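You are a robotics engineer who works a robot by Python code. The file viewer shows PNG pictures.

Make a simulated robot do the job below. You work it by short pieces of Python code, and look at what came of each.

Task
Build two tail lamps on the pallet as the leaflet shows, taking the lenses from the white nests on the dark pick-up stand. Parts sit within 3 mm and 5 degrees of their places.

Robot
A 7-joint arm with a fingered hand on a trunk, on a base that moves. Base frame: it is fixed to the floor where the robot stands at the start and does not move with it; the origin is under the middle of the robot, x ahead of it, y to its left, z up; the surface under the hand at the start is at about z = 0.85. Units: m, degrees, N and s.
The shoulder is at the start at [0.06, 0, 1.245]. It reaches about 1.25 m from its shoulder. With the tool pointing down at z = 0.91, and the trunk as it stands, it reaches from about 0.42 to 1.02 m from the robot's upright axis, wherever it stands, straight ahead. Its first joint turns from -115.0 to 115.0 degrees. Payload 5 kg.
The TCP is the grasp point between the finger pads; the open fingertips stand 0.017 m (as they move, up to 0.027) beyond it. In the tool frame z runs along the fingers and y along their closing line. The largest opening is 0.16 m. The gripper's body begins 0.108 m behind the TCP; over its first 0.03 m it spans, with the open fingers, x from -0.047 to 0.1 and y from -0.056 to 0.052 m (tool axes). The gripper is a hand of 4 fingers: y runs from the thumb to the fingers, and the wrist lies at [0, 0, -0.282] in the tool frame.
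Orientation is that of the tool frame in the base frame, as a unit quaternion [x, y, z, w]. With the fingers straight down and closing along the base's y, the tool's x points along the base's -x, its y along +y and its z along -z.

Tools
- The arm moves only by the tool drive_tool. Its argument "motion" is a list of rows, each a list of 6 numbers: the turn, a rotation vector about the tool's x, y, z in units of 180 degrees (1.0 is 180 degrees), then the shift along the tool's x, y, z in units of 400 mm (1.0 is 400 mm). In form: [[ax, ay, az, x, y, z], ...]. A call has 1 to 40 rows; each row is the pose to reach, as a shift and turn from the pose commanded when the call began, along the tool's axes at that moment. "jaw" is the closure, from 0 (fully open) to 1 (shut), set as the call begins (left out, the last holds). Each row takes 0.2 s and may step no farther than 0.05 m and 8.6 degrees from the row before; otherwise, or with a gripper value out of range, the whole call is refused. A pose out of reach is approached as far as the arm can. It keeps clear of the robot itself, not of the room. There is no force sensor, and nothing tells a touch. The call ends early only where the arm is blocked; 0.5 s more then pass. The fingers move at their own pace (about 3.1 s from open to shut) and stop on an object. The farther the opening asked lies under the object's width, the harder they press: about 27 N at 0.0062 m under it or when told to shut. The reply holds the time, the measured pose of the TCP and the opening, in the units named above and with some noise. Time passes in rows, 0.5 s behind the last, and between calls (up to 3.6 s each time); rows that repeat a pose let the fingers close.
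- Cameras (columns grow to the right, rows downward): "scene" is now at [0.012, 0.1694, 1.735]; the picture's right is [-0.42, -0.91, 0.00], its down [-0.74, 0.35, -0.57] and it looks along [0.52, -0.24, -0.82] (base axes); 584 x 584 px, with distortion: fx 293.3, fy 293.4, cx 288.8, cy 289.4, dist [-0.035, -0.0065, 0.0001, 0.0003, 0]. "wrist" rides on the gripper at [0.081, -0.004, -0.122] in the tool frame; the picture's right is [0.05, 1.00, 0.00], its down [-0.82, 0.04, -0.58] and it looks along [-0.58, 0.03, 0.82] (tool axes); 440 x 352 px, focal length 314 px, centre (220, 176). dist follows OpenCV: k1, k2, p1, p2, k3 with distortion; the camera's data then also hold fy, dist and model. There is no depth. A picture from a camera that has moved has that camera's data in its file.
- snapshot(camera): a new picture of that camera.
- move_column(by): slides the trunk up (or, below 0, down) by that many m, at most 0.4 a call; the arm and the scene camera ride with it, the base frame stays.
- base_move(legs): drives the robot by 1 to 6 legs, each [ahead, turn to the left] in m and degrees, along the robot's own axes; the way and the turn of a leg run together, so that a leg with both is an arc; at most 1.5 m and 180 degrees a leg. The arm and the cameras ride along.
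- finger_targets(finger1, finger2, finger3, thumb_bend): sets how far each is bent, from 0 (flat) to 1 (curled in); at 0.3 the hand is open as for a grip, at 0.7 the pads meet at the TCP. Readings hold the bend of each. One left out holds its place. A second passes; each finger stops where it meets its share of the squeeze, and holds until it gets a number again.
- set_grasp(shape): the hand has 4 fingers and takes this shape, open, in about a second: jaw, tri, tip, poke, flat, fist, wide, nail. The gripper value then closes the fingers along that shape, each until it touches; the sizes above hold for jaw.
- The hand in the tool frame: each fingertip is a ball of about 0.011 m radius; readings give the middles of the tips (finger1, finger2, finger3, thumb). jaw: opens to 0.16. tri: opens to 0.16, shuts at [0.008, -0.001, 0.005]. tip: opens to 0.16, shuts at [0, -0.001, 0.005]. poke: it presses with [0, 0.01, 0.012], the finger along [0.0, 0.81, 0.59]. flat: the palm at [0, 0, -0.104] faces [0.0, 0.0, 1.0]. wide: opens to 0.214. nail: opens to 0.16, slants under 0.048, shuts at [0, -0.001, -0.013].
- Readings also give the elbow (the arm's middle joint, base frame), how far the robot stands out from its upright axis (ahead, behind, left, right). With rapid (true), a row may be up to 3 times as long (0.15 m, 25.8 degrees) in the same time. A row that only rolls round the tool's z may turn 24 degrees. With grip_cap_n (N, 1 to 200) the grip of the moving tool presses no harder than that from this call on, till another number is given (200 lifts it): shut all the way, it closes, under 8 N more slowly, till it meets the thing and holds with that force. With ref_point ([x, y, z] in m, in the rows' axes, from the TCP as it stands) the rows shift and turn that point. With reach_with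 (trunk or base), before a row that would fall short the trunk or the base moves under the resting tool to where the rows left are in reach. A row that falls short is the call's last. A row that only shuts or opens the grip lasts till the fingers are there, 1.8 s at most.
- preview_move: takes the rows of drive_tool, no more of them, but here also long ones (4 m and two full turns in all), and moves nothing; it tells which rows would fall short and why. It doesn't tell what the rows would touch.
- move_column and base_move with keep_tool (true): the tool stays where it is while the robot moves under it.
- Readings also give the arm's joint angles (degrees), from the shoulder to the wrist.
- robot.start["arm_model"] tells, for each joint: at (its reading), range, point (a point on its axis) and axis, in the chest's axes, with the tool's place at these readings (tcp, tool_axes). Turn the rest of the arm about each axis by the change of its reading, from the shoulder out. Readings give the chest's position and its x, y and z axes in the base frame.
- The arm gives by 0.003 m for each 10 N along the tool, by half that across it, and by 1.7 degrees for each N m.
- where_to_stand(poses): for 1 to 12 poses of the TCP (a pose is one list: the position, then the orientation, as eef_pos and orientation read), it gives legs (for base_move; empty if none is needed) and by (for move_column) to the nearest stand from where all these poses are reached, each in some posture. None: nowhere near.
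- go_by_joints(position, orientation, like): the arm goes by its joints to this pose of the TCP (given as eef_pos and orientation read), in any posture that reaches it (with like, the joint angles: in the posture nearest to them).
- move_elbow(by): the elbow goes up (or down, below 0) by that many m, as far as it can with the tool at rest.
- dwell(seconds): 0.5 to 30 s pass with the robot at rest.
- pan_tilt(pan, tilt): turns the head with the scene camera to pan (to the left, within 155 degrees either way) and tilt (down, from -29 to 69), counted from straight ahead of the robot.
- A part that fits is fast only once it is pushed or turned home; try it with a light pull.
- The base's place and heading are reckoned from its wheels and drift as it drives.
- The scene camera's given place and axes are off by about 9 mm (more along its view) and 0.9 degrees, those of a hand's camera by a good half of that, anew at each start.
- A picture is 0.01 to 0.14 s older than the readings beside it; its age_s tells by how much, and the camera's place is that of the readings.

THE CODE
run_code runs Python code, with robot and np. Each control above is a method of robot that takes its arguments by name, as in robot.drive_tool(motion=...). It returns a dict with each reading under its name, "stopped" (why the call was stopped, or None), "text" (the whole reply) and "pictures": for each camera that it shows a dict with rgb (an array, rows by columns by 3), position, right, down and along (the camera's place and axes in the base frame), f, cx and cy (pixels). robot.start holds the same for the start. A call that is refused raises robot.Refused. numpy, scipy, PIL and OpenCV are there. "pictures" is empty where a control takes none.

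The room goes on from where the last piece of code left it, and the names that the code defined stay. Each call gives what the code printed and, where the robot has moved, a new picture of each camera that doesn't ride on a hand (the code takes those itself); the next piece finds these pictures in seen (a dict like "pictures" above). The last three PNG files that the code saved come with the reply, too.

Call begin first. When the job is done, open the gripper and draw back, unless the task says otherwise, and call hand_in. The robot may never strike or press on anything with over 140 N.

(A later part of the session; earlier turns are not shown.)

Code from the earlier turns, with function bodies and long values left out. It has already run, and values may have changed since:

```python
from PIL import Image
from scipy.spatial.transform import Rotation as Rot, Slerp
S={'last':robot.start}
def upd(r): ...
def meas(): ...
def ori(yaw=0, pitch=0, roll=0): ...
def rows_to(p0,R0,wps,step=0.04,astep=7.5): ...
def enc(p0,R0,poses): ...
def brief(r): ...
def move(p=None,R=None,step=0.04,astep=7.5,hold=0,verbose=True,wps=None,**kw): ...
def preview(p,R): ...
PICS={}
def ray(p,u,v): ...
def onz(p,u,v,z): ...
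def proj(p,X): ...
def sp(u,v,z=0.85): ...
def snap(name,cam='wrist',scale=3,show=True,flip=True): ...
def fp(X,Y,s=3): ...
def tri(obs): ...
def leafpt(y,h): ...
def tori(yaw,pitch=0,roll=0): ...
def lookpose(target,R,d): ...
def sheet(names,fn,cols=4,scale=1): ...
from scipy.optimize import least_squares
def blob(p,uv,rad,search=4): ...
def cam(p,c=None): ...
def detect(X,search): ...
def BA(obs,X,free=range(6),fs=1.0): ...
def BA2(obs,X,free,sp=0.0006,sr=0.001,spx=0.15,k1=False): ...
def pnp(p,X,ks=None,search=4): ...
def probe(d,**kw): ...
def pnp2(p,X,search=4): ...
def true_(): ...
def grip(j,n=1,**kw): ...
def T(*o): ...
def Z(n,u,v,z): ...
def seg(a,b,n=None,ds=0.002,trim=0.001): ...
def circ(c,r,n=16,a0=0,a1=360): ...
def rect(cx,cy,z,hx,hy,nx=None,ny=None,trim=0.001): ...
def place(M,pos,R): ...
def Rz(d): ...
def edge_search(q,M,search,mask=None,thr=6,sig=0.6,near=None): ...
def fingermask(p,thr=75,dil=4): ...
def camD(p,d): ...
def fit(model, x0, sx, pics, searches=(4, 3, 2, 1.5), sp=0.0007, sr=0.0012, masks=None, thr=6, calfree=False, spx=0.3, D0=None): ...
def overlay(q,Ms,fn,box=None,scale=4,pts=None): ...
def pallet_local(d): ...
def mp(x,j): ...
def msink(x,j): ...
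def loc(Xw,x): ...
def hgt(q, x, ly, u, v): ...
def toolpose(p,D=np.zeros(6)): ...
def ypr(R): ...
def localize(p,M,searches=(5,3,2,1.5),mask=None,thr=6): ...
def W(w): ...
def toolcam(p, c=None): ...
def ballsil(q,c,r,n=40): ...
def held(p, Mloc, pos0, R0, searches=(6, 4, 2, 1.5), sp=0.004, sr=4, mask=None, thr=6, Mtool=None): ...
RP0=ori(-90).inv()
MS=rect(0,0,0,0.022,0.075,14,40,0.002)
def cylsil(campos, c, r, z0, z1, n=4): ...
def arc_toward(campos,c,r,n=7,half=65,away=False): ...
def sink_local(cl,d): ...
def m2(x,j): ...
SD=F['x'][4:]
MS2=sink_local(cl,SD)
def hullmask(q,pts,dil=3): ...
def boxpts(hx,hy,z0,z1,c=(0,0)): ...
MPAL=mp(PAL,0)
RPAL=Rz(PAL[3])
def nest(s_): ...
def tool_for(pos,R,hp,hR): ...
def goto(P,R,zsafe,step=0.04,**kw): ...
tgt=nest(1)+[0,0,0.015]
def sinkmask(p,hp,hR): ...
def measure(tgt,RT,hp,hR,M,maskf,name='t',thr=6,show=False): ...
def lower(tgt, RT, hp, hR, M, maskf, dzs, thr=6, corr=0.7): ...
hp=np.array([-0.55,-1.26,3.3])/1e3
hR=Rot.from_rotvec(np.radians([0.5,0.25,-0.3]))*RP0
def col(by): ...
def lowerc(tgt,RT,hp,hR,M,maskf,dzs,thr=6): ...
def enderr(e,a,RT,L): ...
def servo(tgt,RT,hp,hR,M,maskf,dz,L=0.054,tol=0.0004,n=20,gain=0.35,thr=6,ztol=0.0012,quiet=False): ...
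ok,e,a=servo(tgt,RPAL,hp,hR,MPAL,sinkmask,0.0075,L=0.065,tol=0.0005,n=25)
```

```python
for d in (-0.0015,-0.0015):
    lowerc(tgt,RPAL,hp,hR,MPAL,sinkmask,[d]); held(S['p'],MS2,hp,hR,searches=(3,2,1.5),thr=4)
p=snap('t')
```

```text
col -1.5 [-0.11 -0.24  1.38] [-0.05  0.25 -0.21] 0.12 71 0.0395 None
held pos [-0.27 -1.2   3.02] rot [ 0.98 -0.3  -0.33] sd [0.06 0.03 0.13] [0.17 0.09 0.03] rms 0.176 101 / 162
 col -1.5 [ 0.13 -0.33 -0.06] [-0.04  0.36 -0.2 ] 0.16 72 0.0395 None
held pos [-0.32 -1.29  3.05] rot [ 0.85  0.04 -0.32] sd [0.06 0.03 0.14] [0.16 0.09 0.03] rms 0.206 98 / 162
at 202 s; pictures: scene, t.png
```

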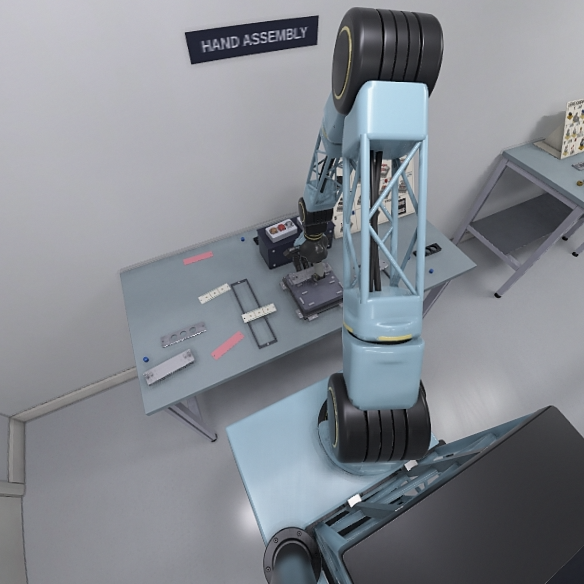

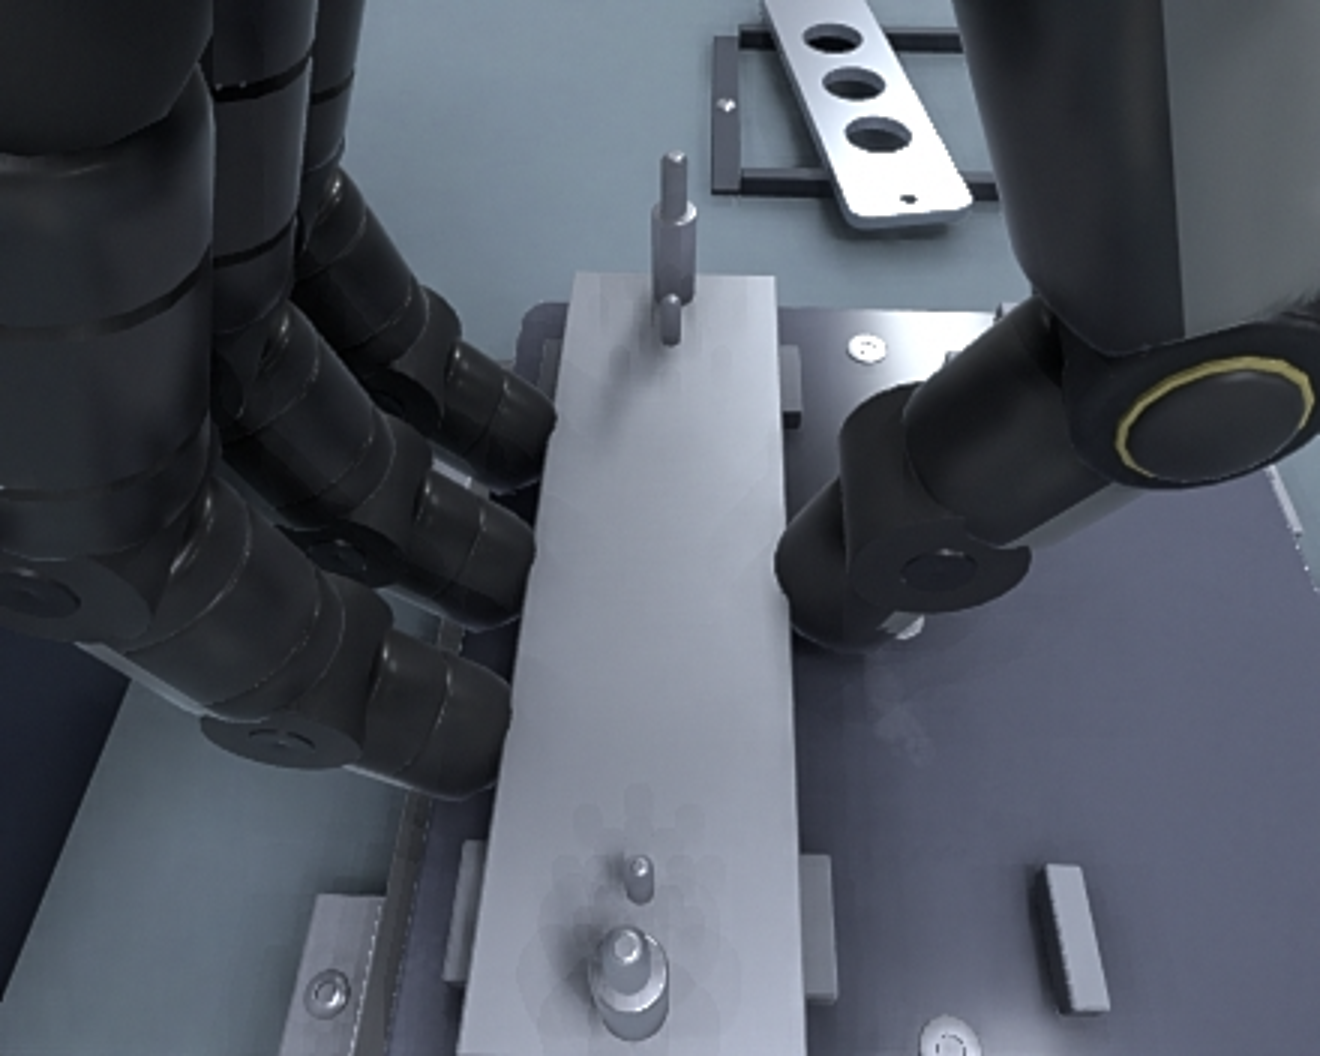

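```python
lowerc(tgt,RPAL,hp,hR,MPAL,sinkmask,[-0.001]); held(S['p'],MS2,hp,hR,searches=(3,2,1.5),thr=4)
r=grip(W(0.060),6); print(r['width'])
move(S['cmd'][0]+[0,0,0.05],step=0.012); grip(0,2)
def resync(n=3):
    p0,R0=S['cmd']; es=[]
    for i in range(n):
        for d in (0.006,0):
            move(p0+[0,0,d],R0,verbose=False); es.append(meas()[0]-S['cmd'][0])
    e=np.mean(es,0); S['cmd']=(p0+e,R0); print('resync',np.round(e*1e3,1))
resync()
C=np.array([0.545,-0.19,0.90])
R=ori(-90,-10); P=lookpose(C,R,0.25); move(P,R,hold=2); p=snap('chk1')
def checksink(p,s_,extra=None,show=True):
    q=cam(p); c=nest(s_)+[0,0,0.015]
    m=fingermask(p)
    for k in S['sinks']: m=m|hullmask(q,RPAL.apply(boxpts(.022,.075,-.015,0))+nest(k)+[0,0,.015],2)|hullmask(q,RPAL.apply(boxpts(.005,.073,0,.033))+nest(k)+[0,0,.015],2)
    F=localize(p,MPAL,mask=m); D=F['D'][0]; q=camD(p,D)
    def mm(x,j):
        R=Rot.from_rotvec(np.radians(x[3:6]))*RPAL
        return place(sink_local(RPAL.inv().apply(q['position']-c),SD),c+x[:3],R)
    G=fit(mm,[0]*6,[.002]*3+[1]*3,[p],sp=1e-6,sr=1e-6,D0=None,searches=(3,2,1.5),thr=4) if False else None
    return q
def fitq(q,Mloc,pos0,R0,mask=None,searches=(4,3,2,1.5),sp=(0.002,)*3,sr=(2,)*3,thr=5,label=''):
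    mask=fingermask(q) if mask is None else mask
    z=np.zeros(6); sd=np.r_[sp,np.radians(sr)]
    def po(z): w=z*sd; return np.array(pos0)+w[:3],Rot.from_rotvec(w[3:])*R0
    for srch in searches:
        e,nr,ok,_=edge_search(q,place(Mloc,*po(z)),srch,mask,thr)
        def res(z):
            o=((proj(q,place(Mloc,*po(z))[ok,:3])-e[ok])*nr[ok]).sum(1)/0.3; fs=max(1,srch/2)
            return np.r_[np.sign(o)*fs*np.sqrt(np.log1p((o/fs)**2)),z]
        o=least_squares(res,z,method='lm'); z=o.x
    w=z*sd; print(label,'dpos',np.round(w[:3]*1e3,2),'drot',np.round(np.degrees(w[3:]),2),'rms',round(np.median(np.abs(o.fun[:-6]))*.3,3),ok.sum(),'/',len(ok))
    return po(z)
S['sinks']=[1]
q=checksink(p,1); c=nest(1)+[0,0,.015]
SK={1:fitq(q,sink_local(RPAL.inv().apply(q['position']-c),SD),c,RPAL)}
```

```text
col -1.0 [ 0.12 -0.29 -0.17] [ 0.    0.27 -0.21] 0.14 72 0.0395 None
held pos [-0.31 -1.28  2.9 ] rot [ 0.94 -0.01 -0.3 ] sd [0.06 0.03 0.13] [0.16 0.09 0.03] rms 0.189 100 / 162
0.0615
t=206.0 pos=[0.587, -0.1897, 0.9618] yaw/pitch/roll=[-90.8, 0.2, 0.2] w=0.0602 stopped=None j=[25.3, 33.2, 6.7, 119.7, -8.5, 27.2, -11.3] err mm [-1.   0.1 -0.2]
resync [-1.3 -0.1 -1. ]
t=213.0 pos=[0.5437, -0.1399, 0.9925] yaw/pitch/roll=[-90.1, -9.9, 0.2] w=0.1598 stopped=None j=[36.8, 28.8, 18.1, 125.3, 1.4, 30.4, -21.7] err mm [2.2 2.  0.7]
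 dpos [-0.04  0.17  0.96] drot [ 0.23  0.09 -0.14] rms 0.111 152 / 162
at 213 s; pictures: scene, chk1.png
```

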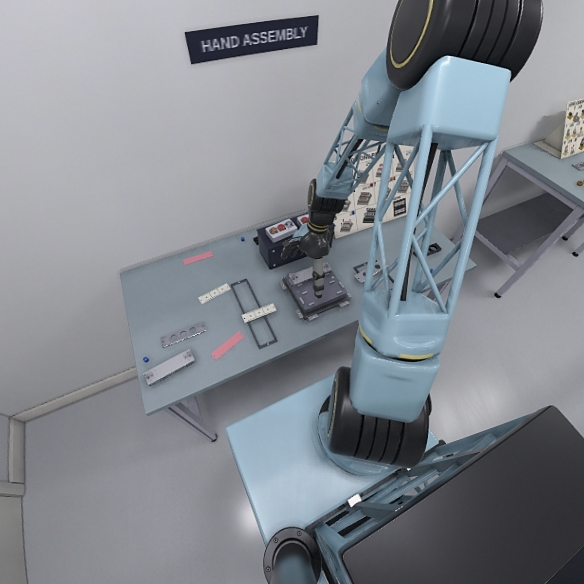

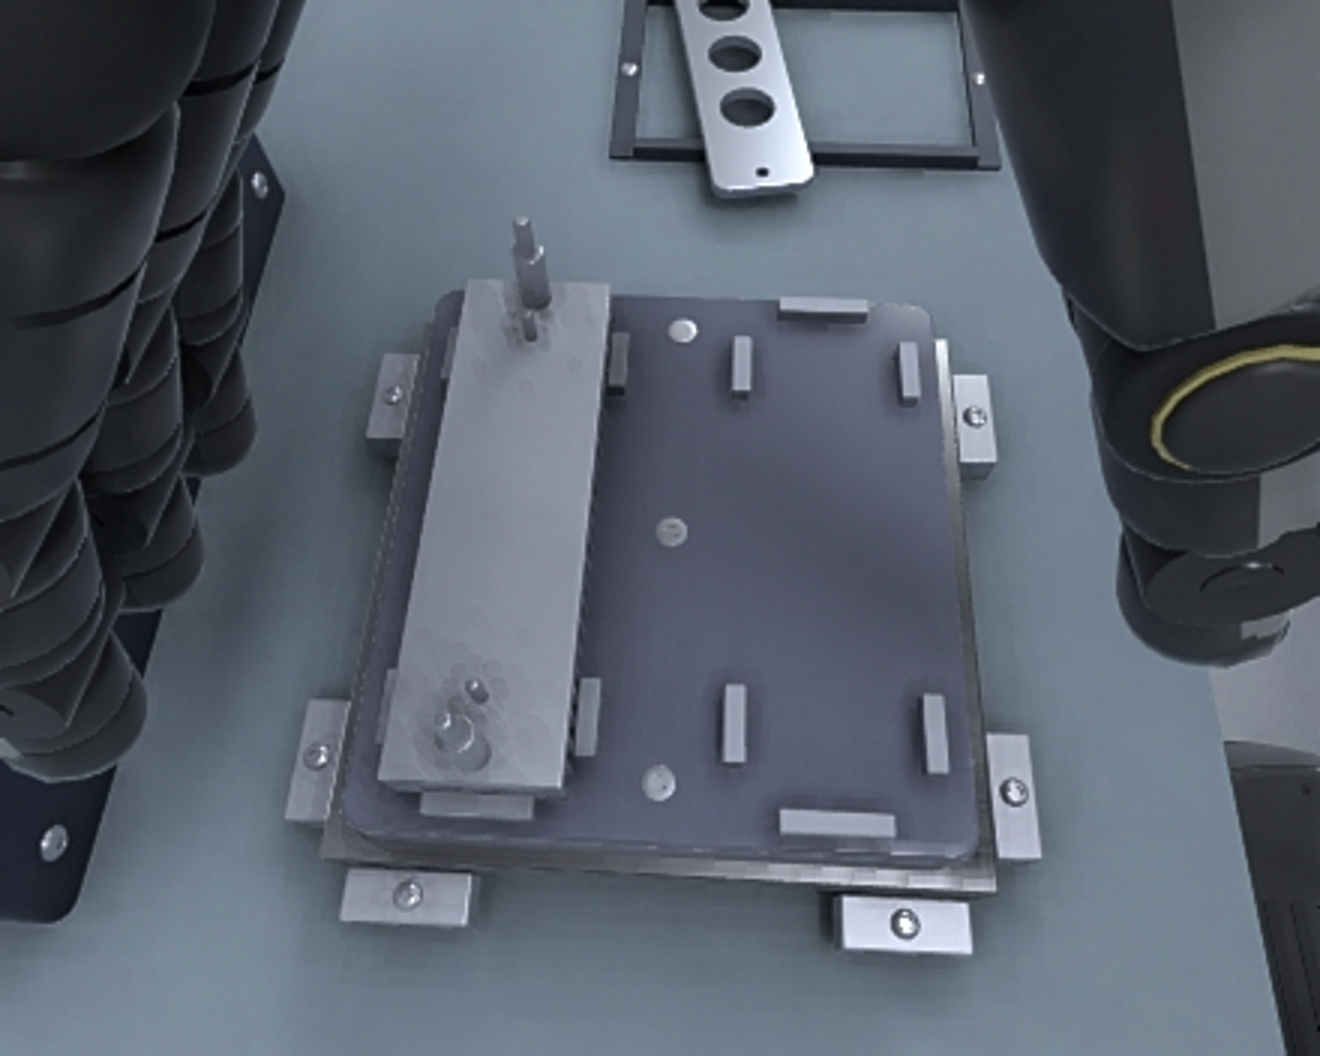

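```python
cs=np.array([Z('sv5',u,v,.8655) for u,v in [(373,633),(749,607),(759,719),(372,746)]]); print(cs)
C=cs.mean(0); v=(cs[0]+cs[3]-cs[1]-cs[2]); yaw=np.degrees(np.arctan2(-v[0],v[1])); print(C,yaw)
Rg=ori(-90+yaw)
goto(C+[0,0.03,0.08],Rg,1.0,jaw=W(0.066)); p1=snap('sb0')
move(np.r_[C[:2],0.905],Rg,step=0.02,hold=2); p2=snap('sb1')
pp=[PICS['sb0'],PICS['sb1'],PICS['sv5']]
F=fit(lambda x,j:place(MS,x[:3],Rz(x[3])),[*C,yaw],[.003,.003,.001,2],pp,searches=(5,3,2,1.5)); SB=F['x']; print(SB,F['rms'],F['n'],np.round(F['D']*1e3,1))
print(np.round((toolpose(p2,F['D'][1])[0]-S['cmd'][0])*1e3,2))
```

```text
[[0.4948 0.4363 0.8655]
 [0.5115 0.2873 0.8655]
 [0.4679 0.2825 0.8655]
 [0.4512 0.4312 0.8655]]
[0.48135  0.359325 0.8655  ] 6.4014435235814915
t=217.0 pos=[0.4826, 0.3906, 0.946] yaw/pitch/roll=[-83.5, 0.1, 0.2] w=0.0666 stopped=None j=[-36.1, 35.8, 8.1, 117.1, -10.7, 27.6, 45.7] err mm [1.2 1.3 0.5]
t=218.1 pos=[0.4823, 0.3596, 0.9048] yaw/pitch/roll=[-83.5, 0.1, 0.2] w=0.0666 stopped=None j=[-34.9, 38.7, 6.7, 119.9, -11.8, 21.8, 44.7] err mm [ 1.   0.3 -0.2]
[0.48140216 0.3588678  0.86539469 6.60081185] 0.10333566933358708 302 [[ 0.2  0.4 -0.2  0.1  0.1  0.3]
 [-0.4 -0.3 -0.3  0.6 -0.2 -0. ]
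 [-0.2  0.1  0.5 -0.2 -0.4 -0.3]]
[1.18 2.49 0.45]
at 218 s; pictures: scene, sb0.png, sb1.png
```

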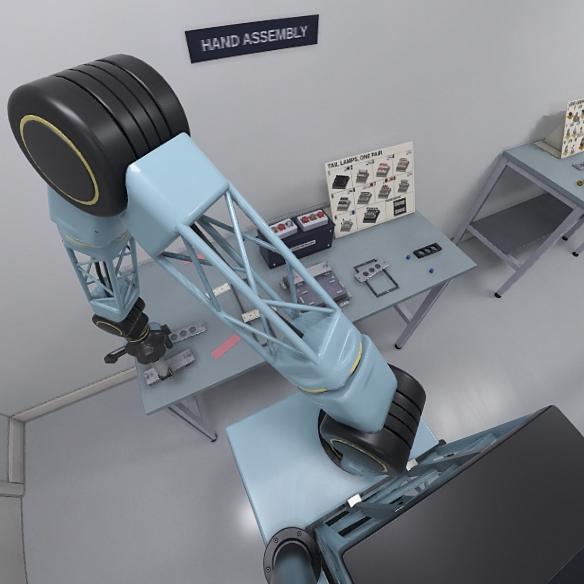

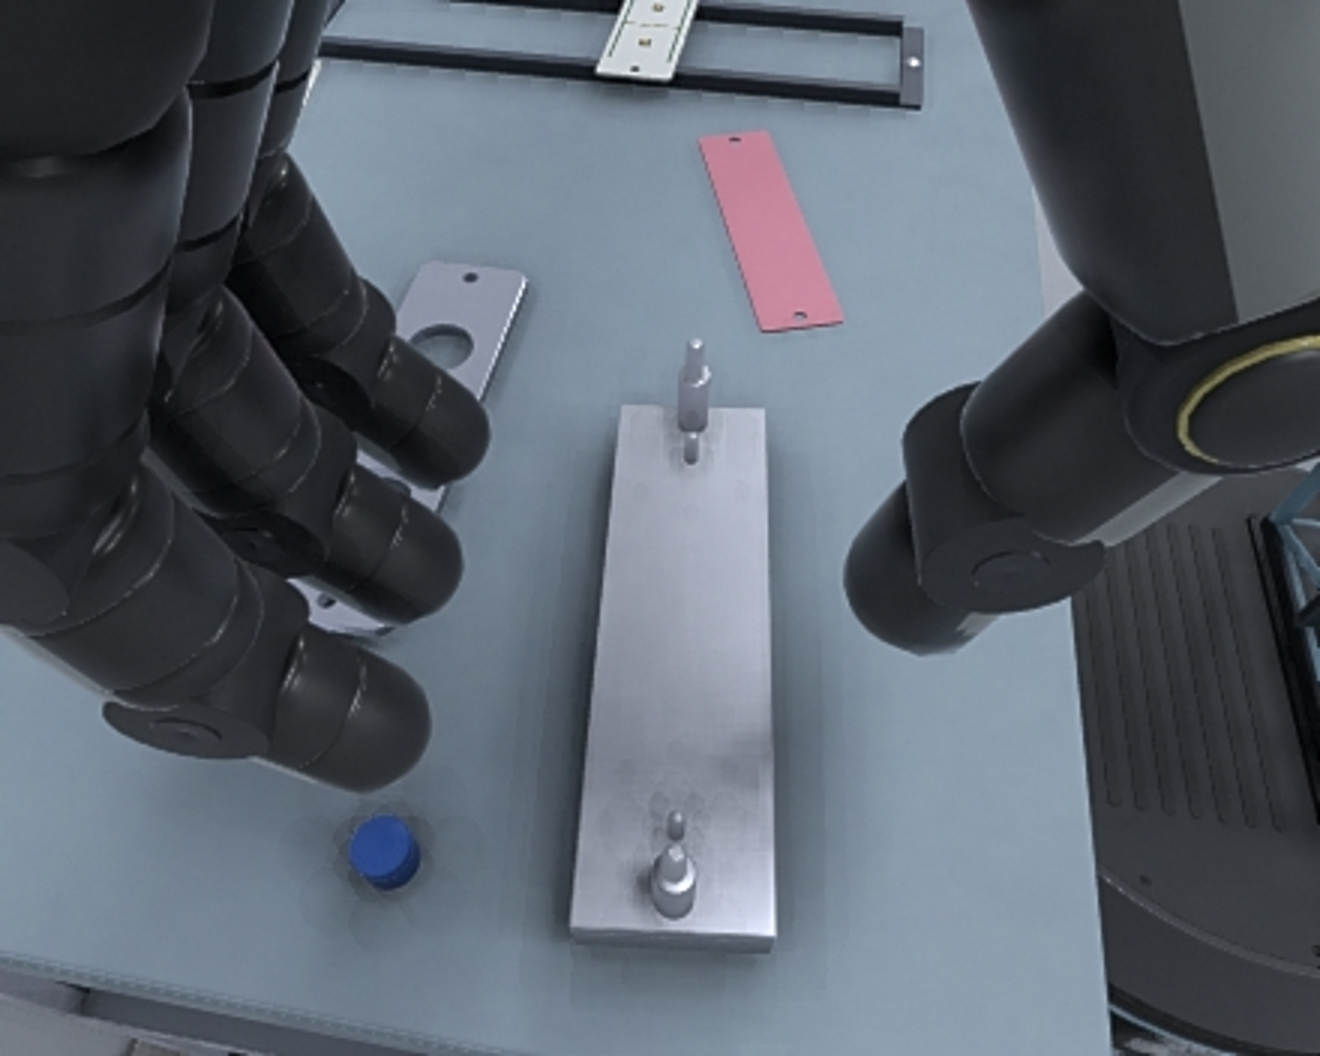

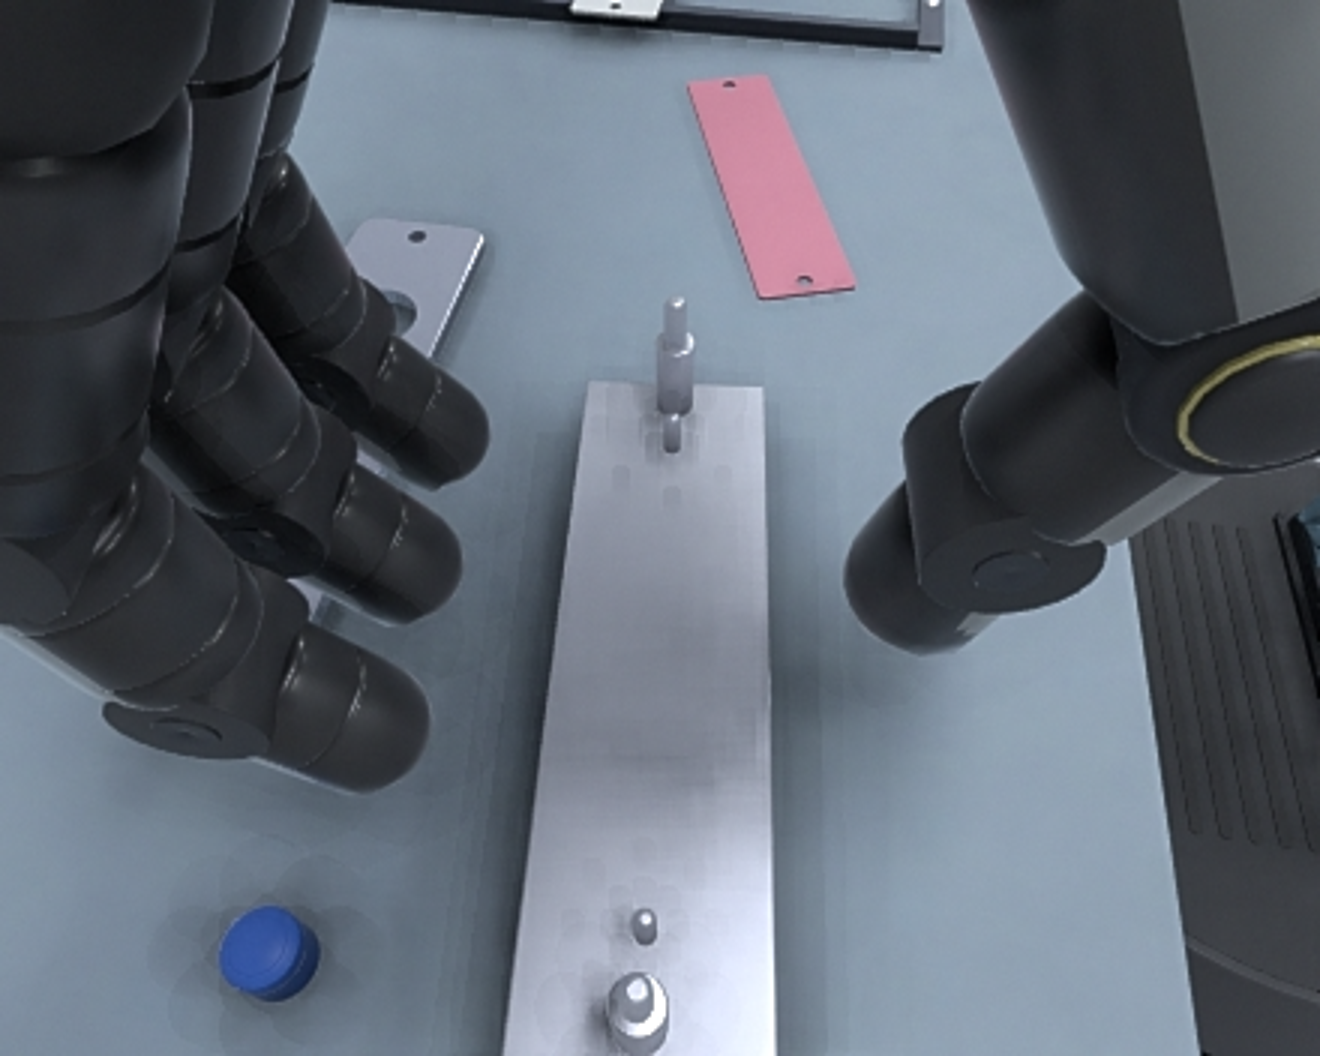

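```python
S['cmd']=(S['cmd'][0]+[0.0012,0.0012,0.0003],S['cmd'][1])
nomask=lambda p,hp,hR: np.zeros((352,440),bool)
RB=Rz(SB[3]); MB=place(MS,SB[:3],RB)
hp0=np.array([-0.003,-0.001,0.004])
Pg,Rg=tool_for(SB[:3],RB,hp0,RP0)
move(Pg+[0,0,0.012],Rg,step=0.01)
servo(SB[:3],RB,hp0,RP0,MB,nomask,0.012,tol=0.001,quiet=True)
lower(SB[:3],RB,hp0,RP0,MB,nomask,[-0.009,-0.003])
r=grip(1.0,10,grip_cap_n=15); print(r['width'],r['fingertips'])
move(S['cmd'][0]+[0,0,0.03],step=0.008)
p=snap('h2'); hp,hR=held(p,MS2,hp0,RP0,searches=(4,3,2,1.5),thr=4); hp,hR=held(p,MS,hp,hR,searches=(2,1.5),thr=4)
```

```text
t=219.2 pos=[0.4824, 0.3604, 0.8826] yaw/pitch/roll=[-83.7, 0.1, 0.2] w=0.0666 stopped=None j=[-35.8, 41.2, 5.9, 119.5, -12.1, 19.7, 45.1] err mm [ 0.3 -1.6  1.2]
 servo 0 [-0.63  0.89 12.91] [ 0.02 -0.18 -0.12] end 1.15 0.12 100
 servo 5 [ 0.22 -0.15 11.74] [-0.   -0.21  0.41] end 0.61 0.14 77
 lower -9.0 [0.65 0.68 2.69] [-0.03 -0.16  0.39] 0.14 72 0.0666 None
 lower -3.0 [-0.2  -0.87  0.15] [-0.03 -0.17  0.41] 0.11 64 0.0666 None
0.0402 [[0.0303, 0.0304, 0.0062], [-0.0001, 0.0305, 0.0059], [-0.0301, 0.03, 0.006], [0.0003, -0.033, 0.0043]]
t=228.0 pos=[0.4811, 0.3606, 0.8985] yaw/pitch/roll=[-83.0, 0.2, 0.2] w=0.0402 stopped=None j=[-35.3, 39.4, 6.4, 119.9, -11.8, 21.1, 44.2] err mm [-1.8 -0.3 -0.6]
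held pos [-2.33 -0.7   3.66] rot [ 1.5  -0.2   0.35] sd [0.05 0.03 0.11] [0.15 0.08 0.02] rms 0.198 122 / 162
held pos [-2.42 -0.69  3.79] rot [ 1.21 -0.2   0.31] sd [0.05 0.04 0.13] [0.39 0.1  0.03] rms 0.138 71 / 108
at 228 s; pictures: scene, h2.png
```

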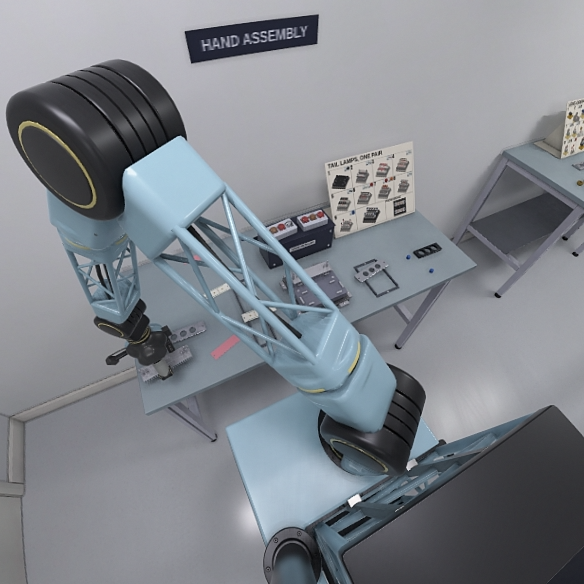

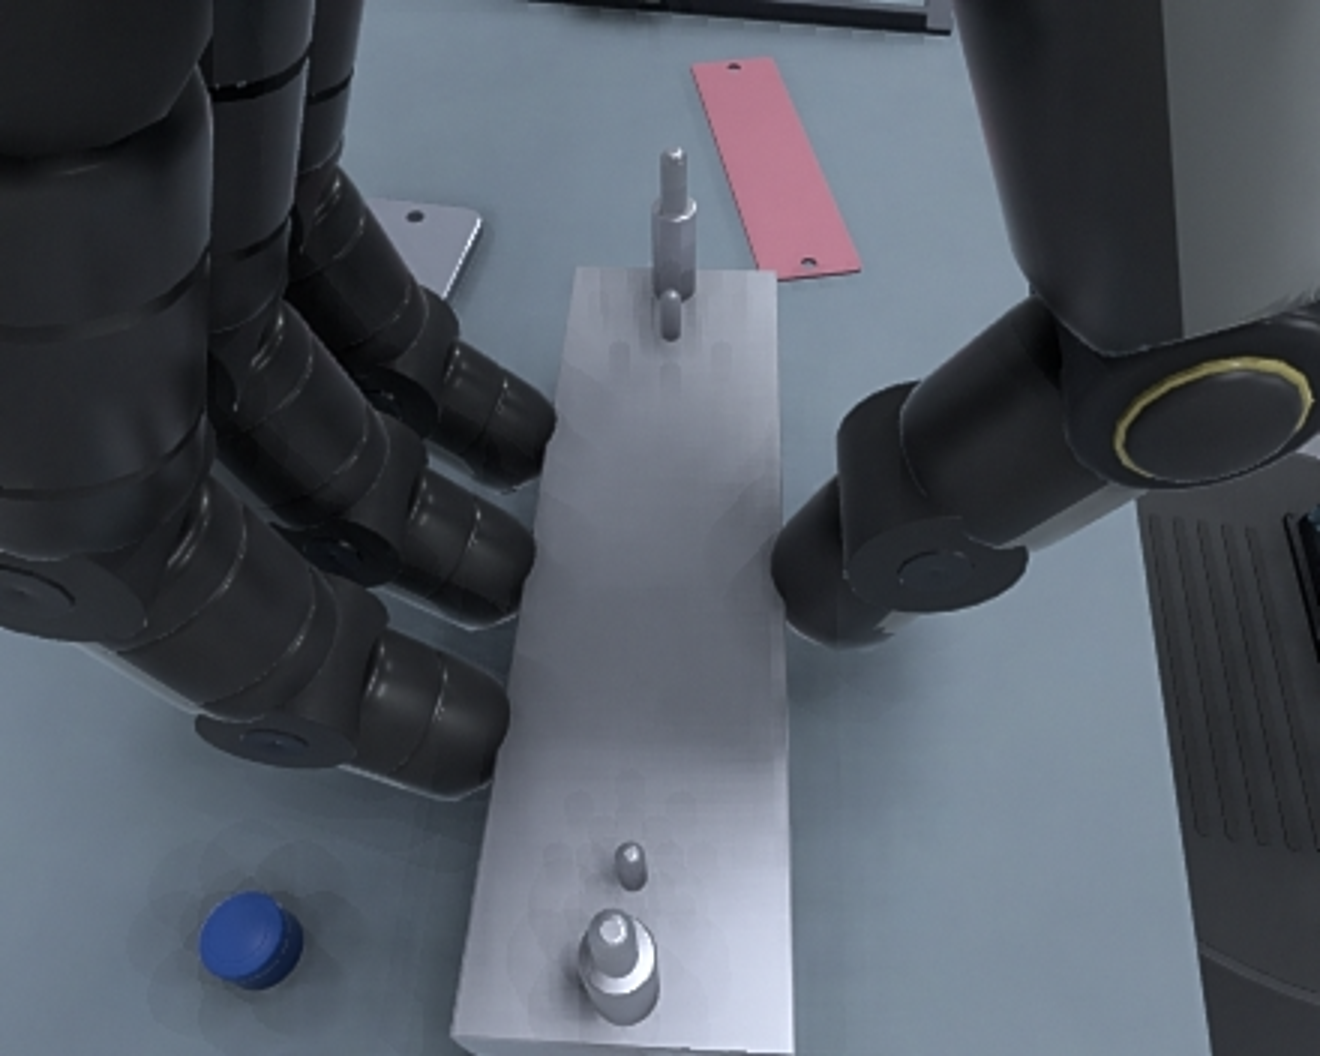

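```python
def onx(q,u,v,x):
    d=ray(q,*fp(u,v)); return np.round((q['position']+d*(x-q['position'][0])/d[0])*1e3,1)
q=toolcam(PICS['h2']); print(np.round(q['position']*1e3,1))
print('f2 distal joint',onx(q,340,552,.011),'f1',onx(q,275,740,.041),'f1 mid joint',onx(q,30,595,.042))
print('f1 disc ends',onx(q,197,722,.041),onx(q,355,750,.041),onx(q,300,768,.041))
print('thumb distal',onx(q,925,572,.013),'thumb mid',onx(q,1215,420,.016))
q=toolcam(PICS['g0.78'])
def g3(u,v): return ((u/6+100)*3,(v/6+100)*3)
print('nail f2 distal',onx(q,*g3(-10,450),.011),'thumb distal',onx(q,*g3(1430,530),.013))
print('nails',onx(q,*g3(420,530),.0),onx(q,*g3(985,565),.0))
Image.fromarray(PICS['g0.72']['rgb'][::-1,::-1]).resize((1320,1056),Image.BICUBIC).save('a.png')
robot.pan_tilt(pan=35,tilt=55); p=snap('sc',cam='scene',show=False); uv=proj(p,meas()[0])[0].astype(int)
Image.fromarray(p['rgb'][uv[1]-80:uv[1]+50,uv[0]-70:uv[0]+70]).resize((1120,1040),Image.BICUBIC).save('b.png')
```

```text
[  87.6   -6.4 -132.7]
f2 distal joint [ 11.   46.3 -13.9] f1 [ 41.   47.8 -13.5] f1 mid joint [ 42.   59.4 -51.6]
f1 disc ends [ 41.   56.3 -18.4] [ 41.   37.6 -11.3] [41.  47.6 -3.3]
thumb distal [ 13.  -40.4 -18.1] thumb mid [ 16.  -63.  -55.4]
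nail f2 distal [ 11.   51.1 -20.6] thumb distal [ 13.  -52.4 -20.9]
nails [ 0.  24.5  5.1] [  0.  -24.6   6.9]
at 230 s; pictures: scene, a.png, b.png
```

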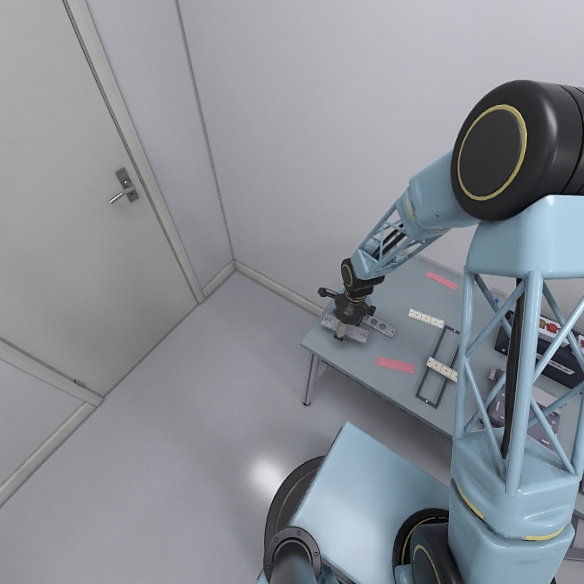

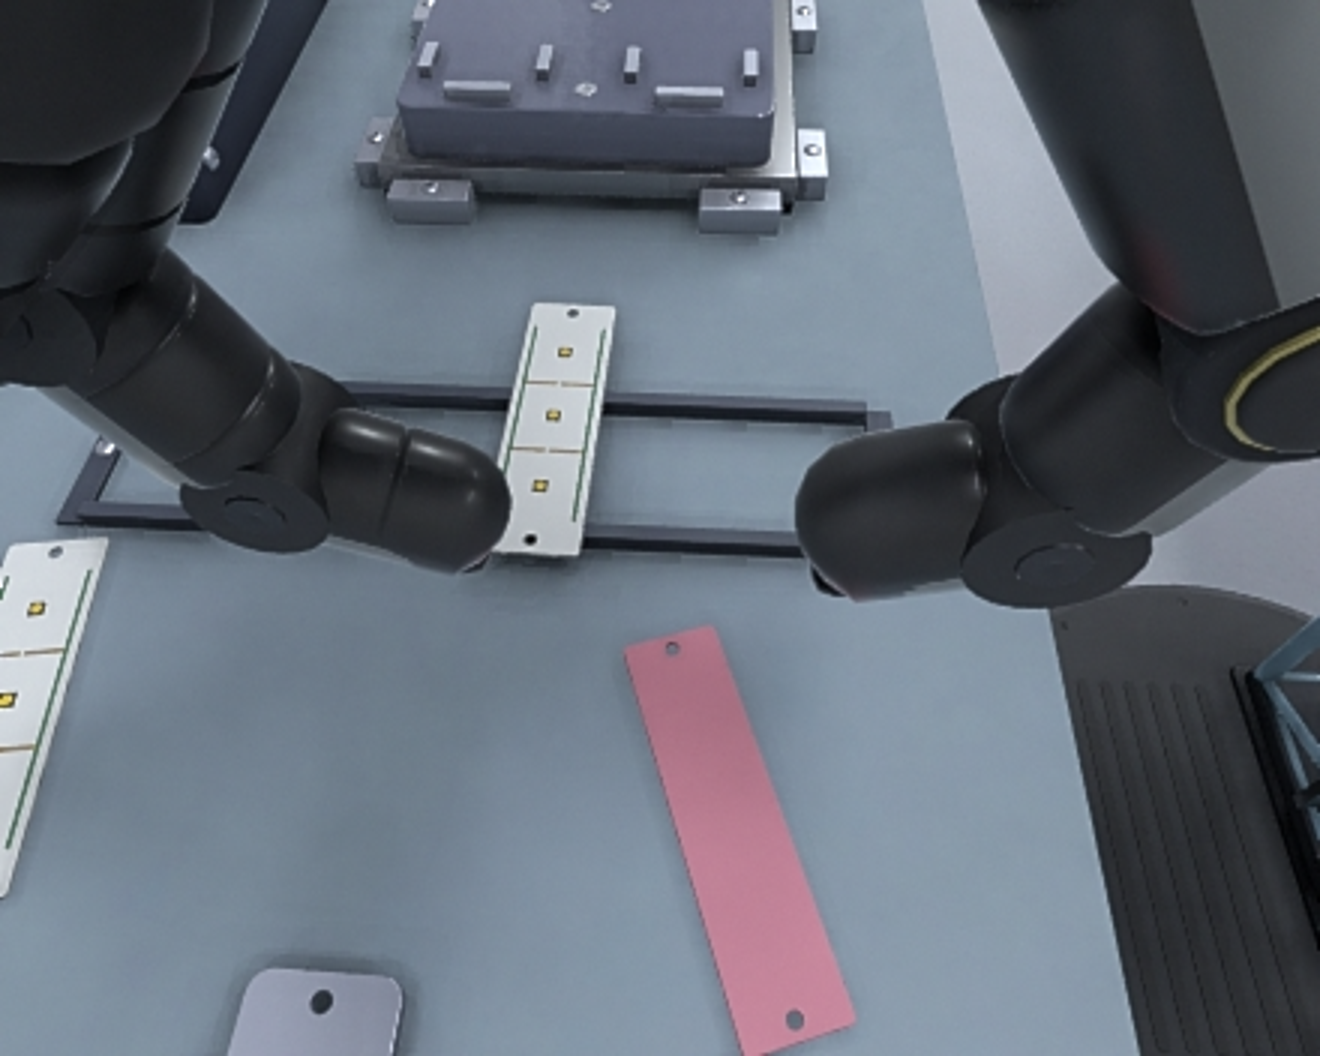

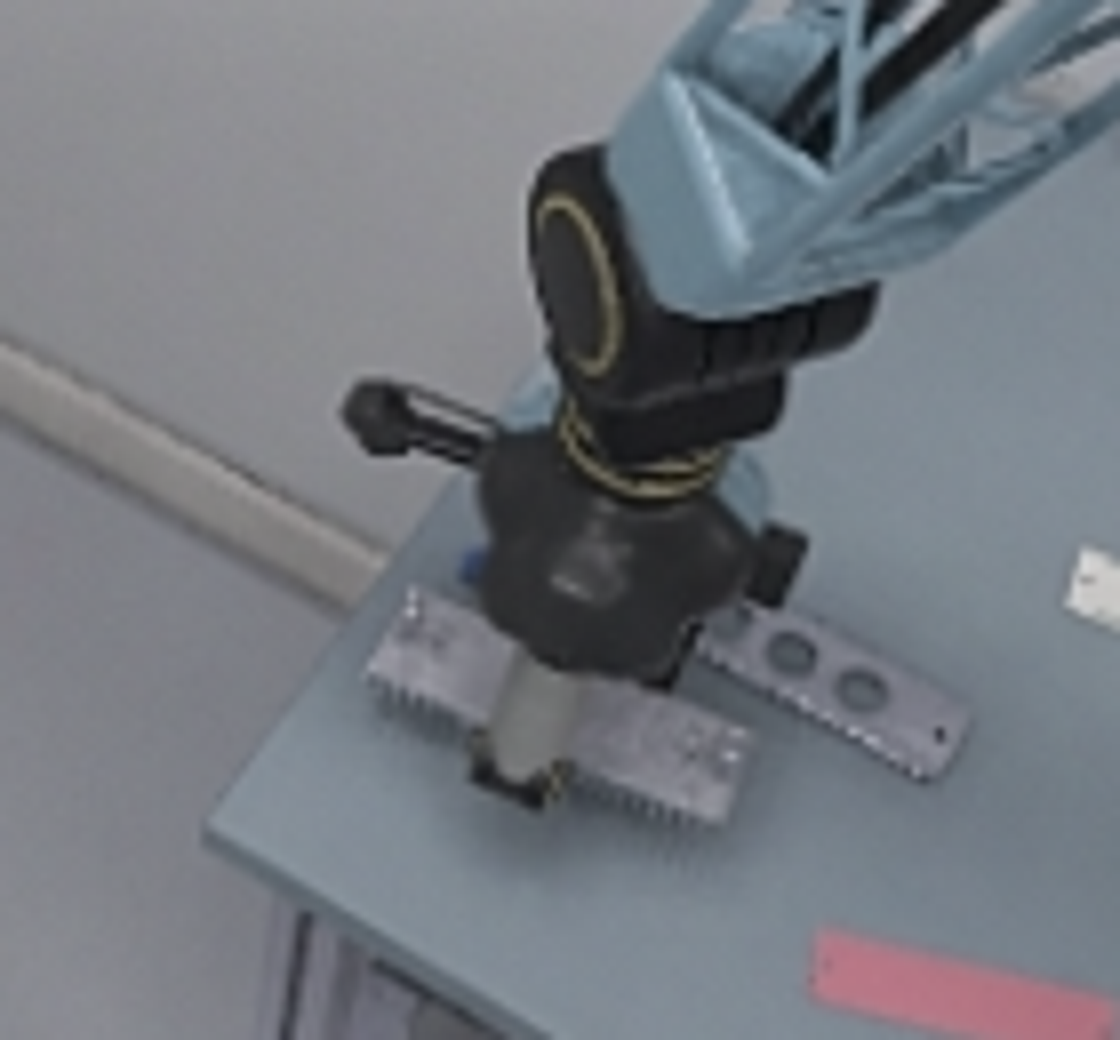

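```python
robot.pan_tilt(pan=-25,tilt=55)
hR=Rot.from_rotvec(np.radians([0.9,-0.2,0.33]))*RP0
tgt=nest(-1)+[0,0,0.0155]
Pt,Rt_=tool_for(tgt+[0,0,0.012],RPAL,hp,hR)
goto(Pt+[0,0,0.02],Rt_,0.97,step=0.03); move(Pt,Rt_,step=0.01,hold=1)
p=snap('t'); held(p,MS,hp,hR,searches=(2,1.5),thr=4)
def farmask(p,k=1):
    q=cam(p); return hullmask(q,RPAL.apply(boxpts(.022,.075,-.015,0))+nest(k)+[0,0,.015],3)|hullmask(q,RPAL.apply(boxpts(.005,.073,0,.033))+nest(k)+[0,0,.015],3)
mk=lambda p,hp,hR: sinkmask(p,hp,hR)|farmask(p)
e,a,F=measure(tgt,RPAL,hp,hR,MPAL,mk); print(e*1e3,np.degrees(a),F['n'])
overlay(camD(S['p'],F['D'][0]),[MPAL[F['E'][0][2]]],'a.png',box=(0,0,440,352),scale=3)
```

```text
t=236.7 pos=[0.5002, -0.188, 0.9467] yaw/pitch/roll=[-89.8, -0.2, 1.1] w=0.0403 stopped=None j=[32.1, 29.7, 9.9, 131.7, -13.9, 18.5, -10.5] err mm [ 2.1 -0.5 -0.1]
t=237.5 pos=[0.4981, -0.1881, 0.9268] yaw/pitch/roll=[-89.8, -0.2, 1.1] w=0.0403 stopped=None j=[31.0, 32.2, 8.6, 131.6, -14.7, 16.0, -9.9] err mm [-0.  -0.6  0. ]
held pos [-2.28 -0.48  3.63] rot [ 0.8  -0.22  0.21] sd [0.06 0.04 0.21] [0.33 0.14 0.04] rms 0.174 57 / 108
[-0.2770896   0.35793695 12.22631557] [-0.05563201 -0.09052553  0.18252561] 39
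at 238 s; pictures: scene, t.png, a.png
```

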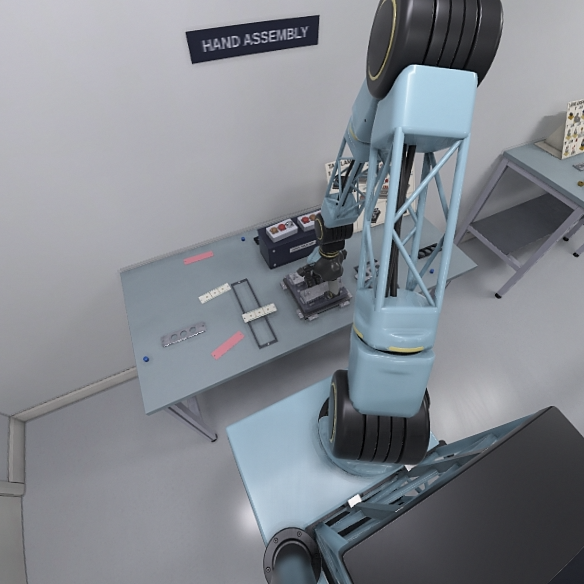

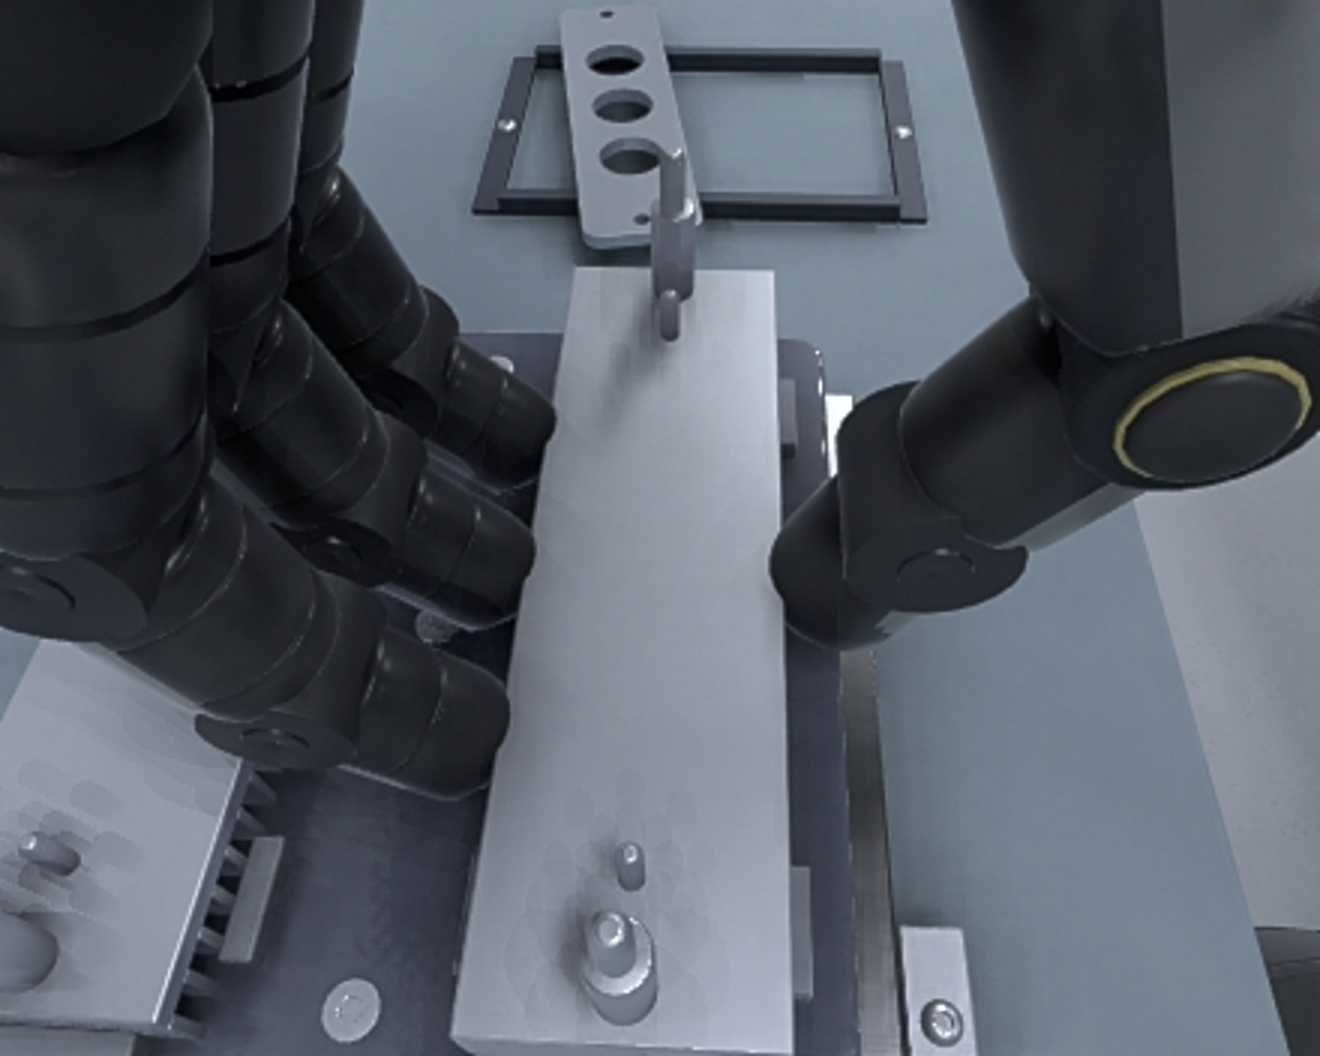

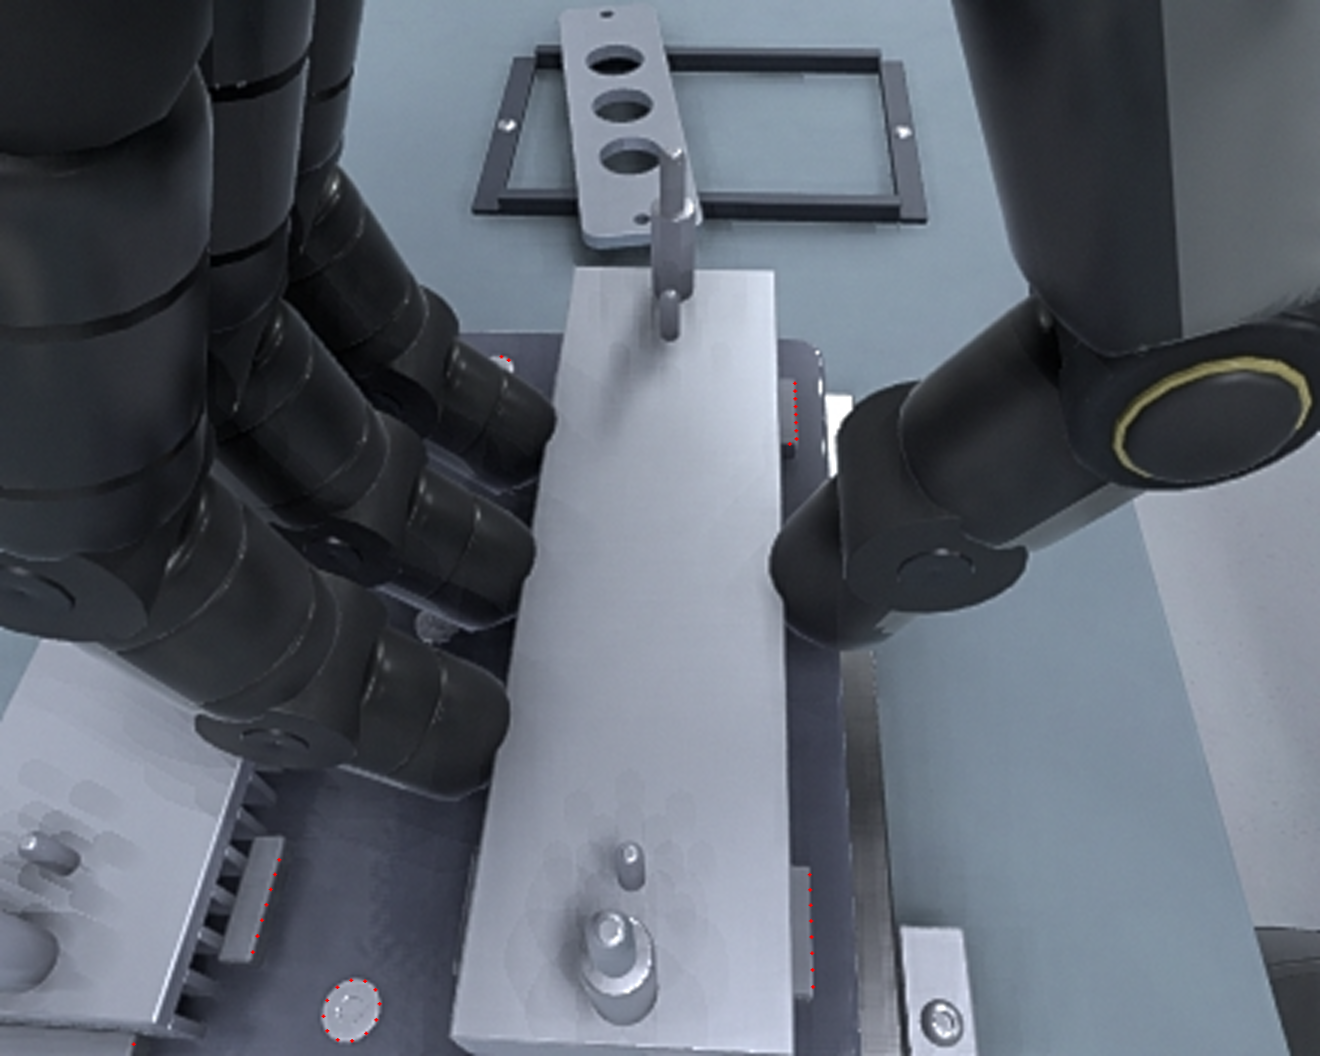

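```python
hp=np.array([-2.35,-0.55,3.7])/1e3; hR=Rot.from_rotvec(np.radians([0.9,-0.2,0.25]))*RP0
def farmask(p,k=1):
    q=cam(p); return hullmask(q,RPAL.apply(boxpts(.022,.075,-.003,0))+nest(k)+[0,0,.0155],2)|hullmask(q,RPAL.apply(boxpts(.005,.073,0,.033))+nest(k)+[0,0,.015],3)
lower(tgt,RPAL,hp,hR,MPAL,mk,[-0.0045])
ok,e,a=servo(tgt,RPAL,hp,hR,MPAL,mk,0.0075,L=0.065,tol=0.00045,n=25,quiet=True)
if ok:
    for d in (-0.003,-0.002,-0.0015):
        lowerc(tgt,RPAL,hp,hR,MPAL,mk,[d]); held(S['p'],MS,hp,hR,searches=(3,2,1.5),thr=4)
    p=snap('t')
```

```text
lower -4.5 [-0.16 -0.81  7.76] [-0.03 -0.11  0.36] 0.14 60 0.0403 None
 servo 0 [-0.18 -0.8   7.76] [-0.04 -0.12  0.36] end 0.99 0.14 61
 servo 24 [0.39 0.19 7.28] [-0.07 -0.08 -0.18] end 0.62 0.17 51
at 248 s; pictures: scene
```

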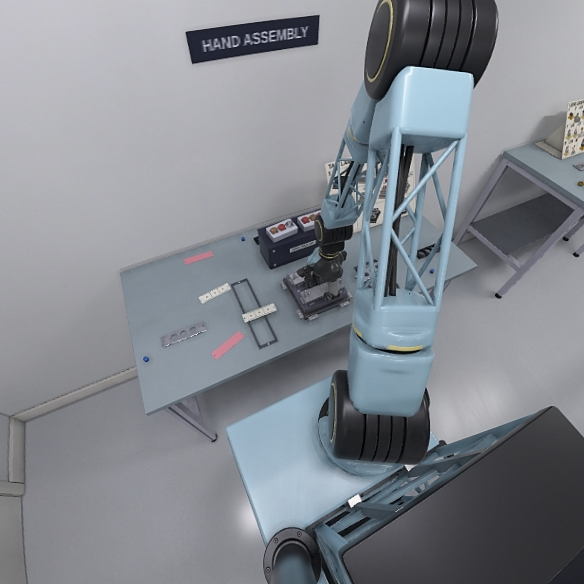

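```python
ok,e,a=servo(tgt,RPAL,hp,hR,MPAL,mk,0.0075,L=0.065,tol=0.0005,n=25,gain=0.25)
if ok:
    for d in (-0.003,-0.002,-0.0015):
        lowerc(tgt,RPAL,hp,hR,MPAL,mk,[d]); held(S['p'],MS,hp,hR,searches=(3,2,1.5),thr=4)
    p=snap('t')
```

```text
servo 0 [0.39 0.16 7.24] [-0.06 -0.07 -0.19] end 0.62 0.16 50
 servo 1 [-0.42  0.45  7.46] [-0.01 -0.11 -0.15] end 0.75 0.17 49
 servo 2 [-0.23  0.44  6.9 ] [-0.07 -0.04  0.34] end 0.75 0.17 57
 servo 3 [-0.2   0.33  6.92] [-0.07 -0.07  0.33] end 0.66 0.17 64
 servo 4 [-0.6  -0.67  7.26] [-0.04 -0.1  -0.16] end 1.03 0.13 51
 servo 5 [-0.11  0.23  7.68] [-0.05 -0.11 -0.16] end 0.37 0.18 54
 col -3.0 [0.15 0.   5.15] [ 0.02 -0.08 -0.18] 0.17 52 0.0399 None
held pos [-2.27 -0.82  3.95] rot [ 0.2  -0.24  0.21] sd [0.06 0.04 0.14] [0.34 0.1  0.03] rms 0.164 66 / 108
 col -2.0 [ 0.35 -0.04  3.39] [ 0.04 -0.09 -0.11] 0.17 55 0.0399 None
held pos [-2.33 -0.8   3.84] rot [0.45 0.68 0.13] sd [0.06 0.04 0.15] [0.35 0.1  0.03] rms 0.167 61 / 108
 col -1.5 [ 0.4  -0.39  1.07] [ 0.09 -0.03 -0.21] 0.15 66 0.0399 None
held pos [-2.38 -0.88  4.01] rot [0.68 0.15 0.12] sd [0.06 0.03 0.14] [0.32 0.1  0.03] rms 0.146 65 / 108
at 252 s; pictures: scene, t.png
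```

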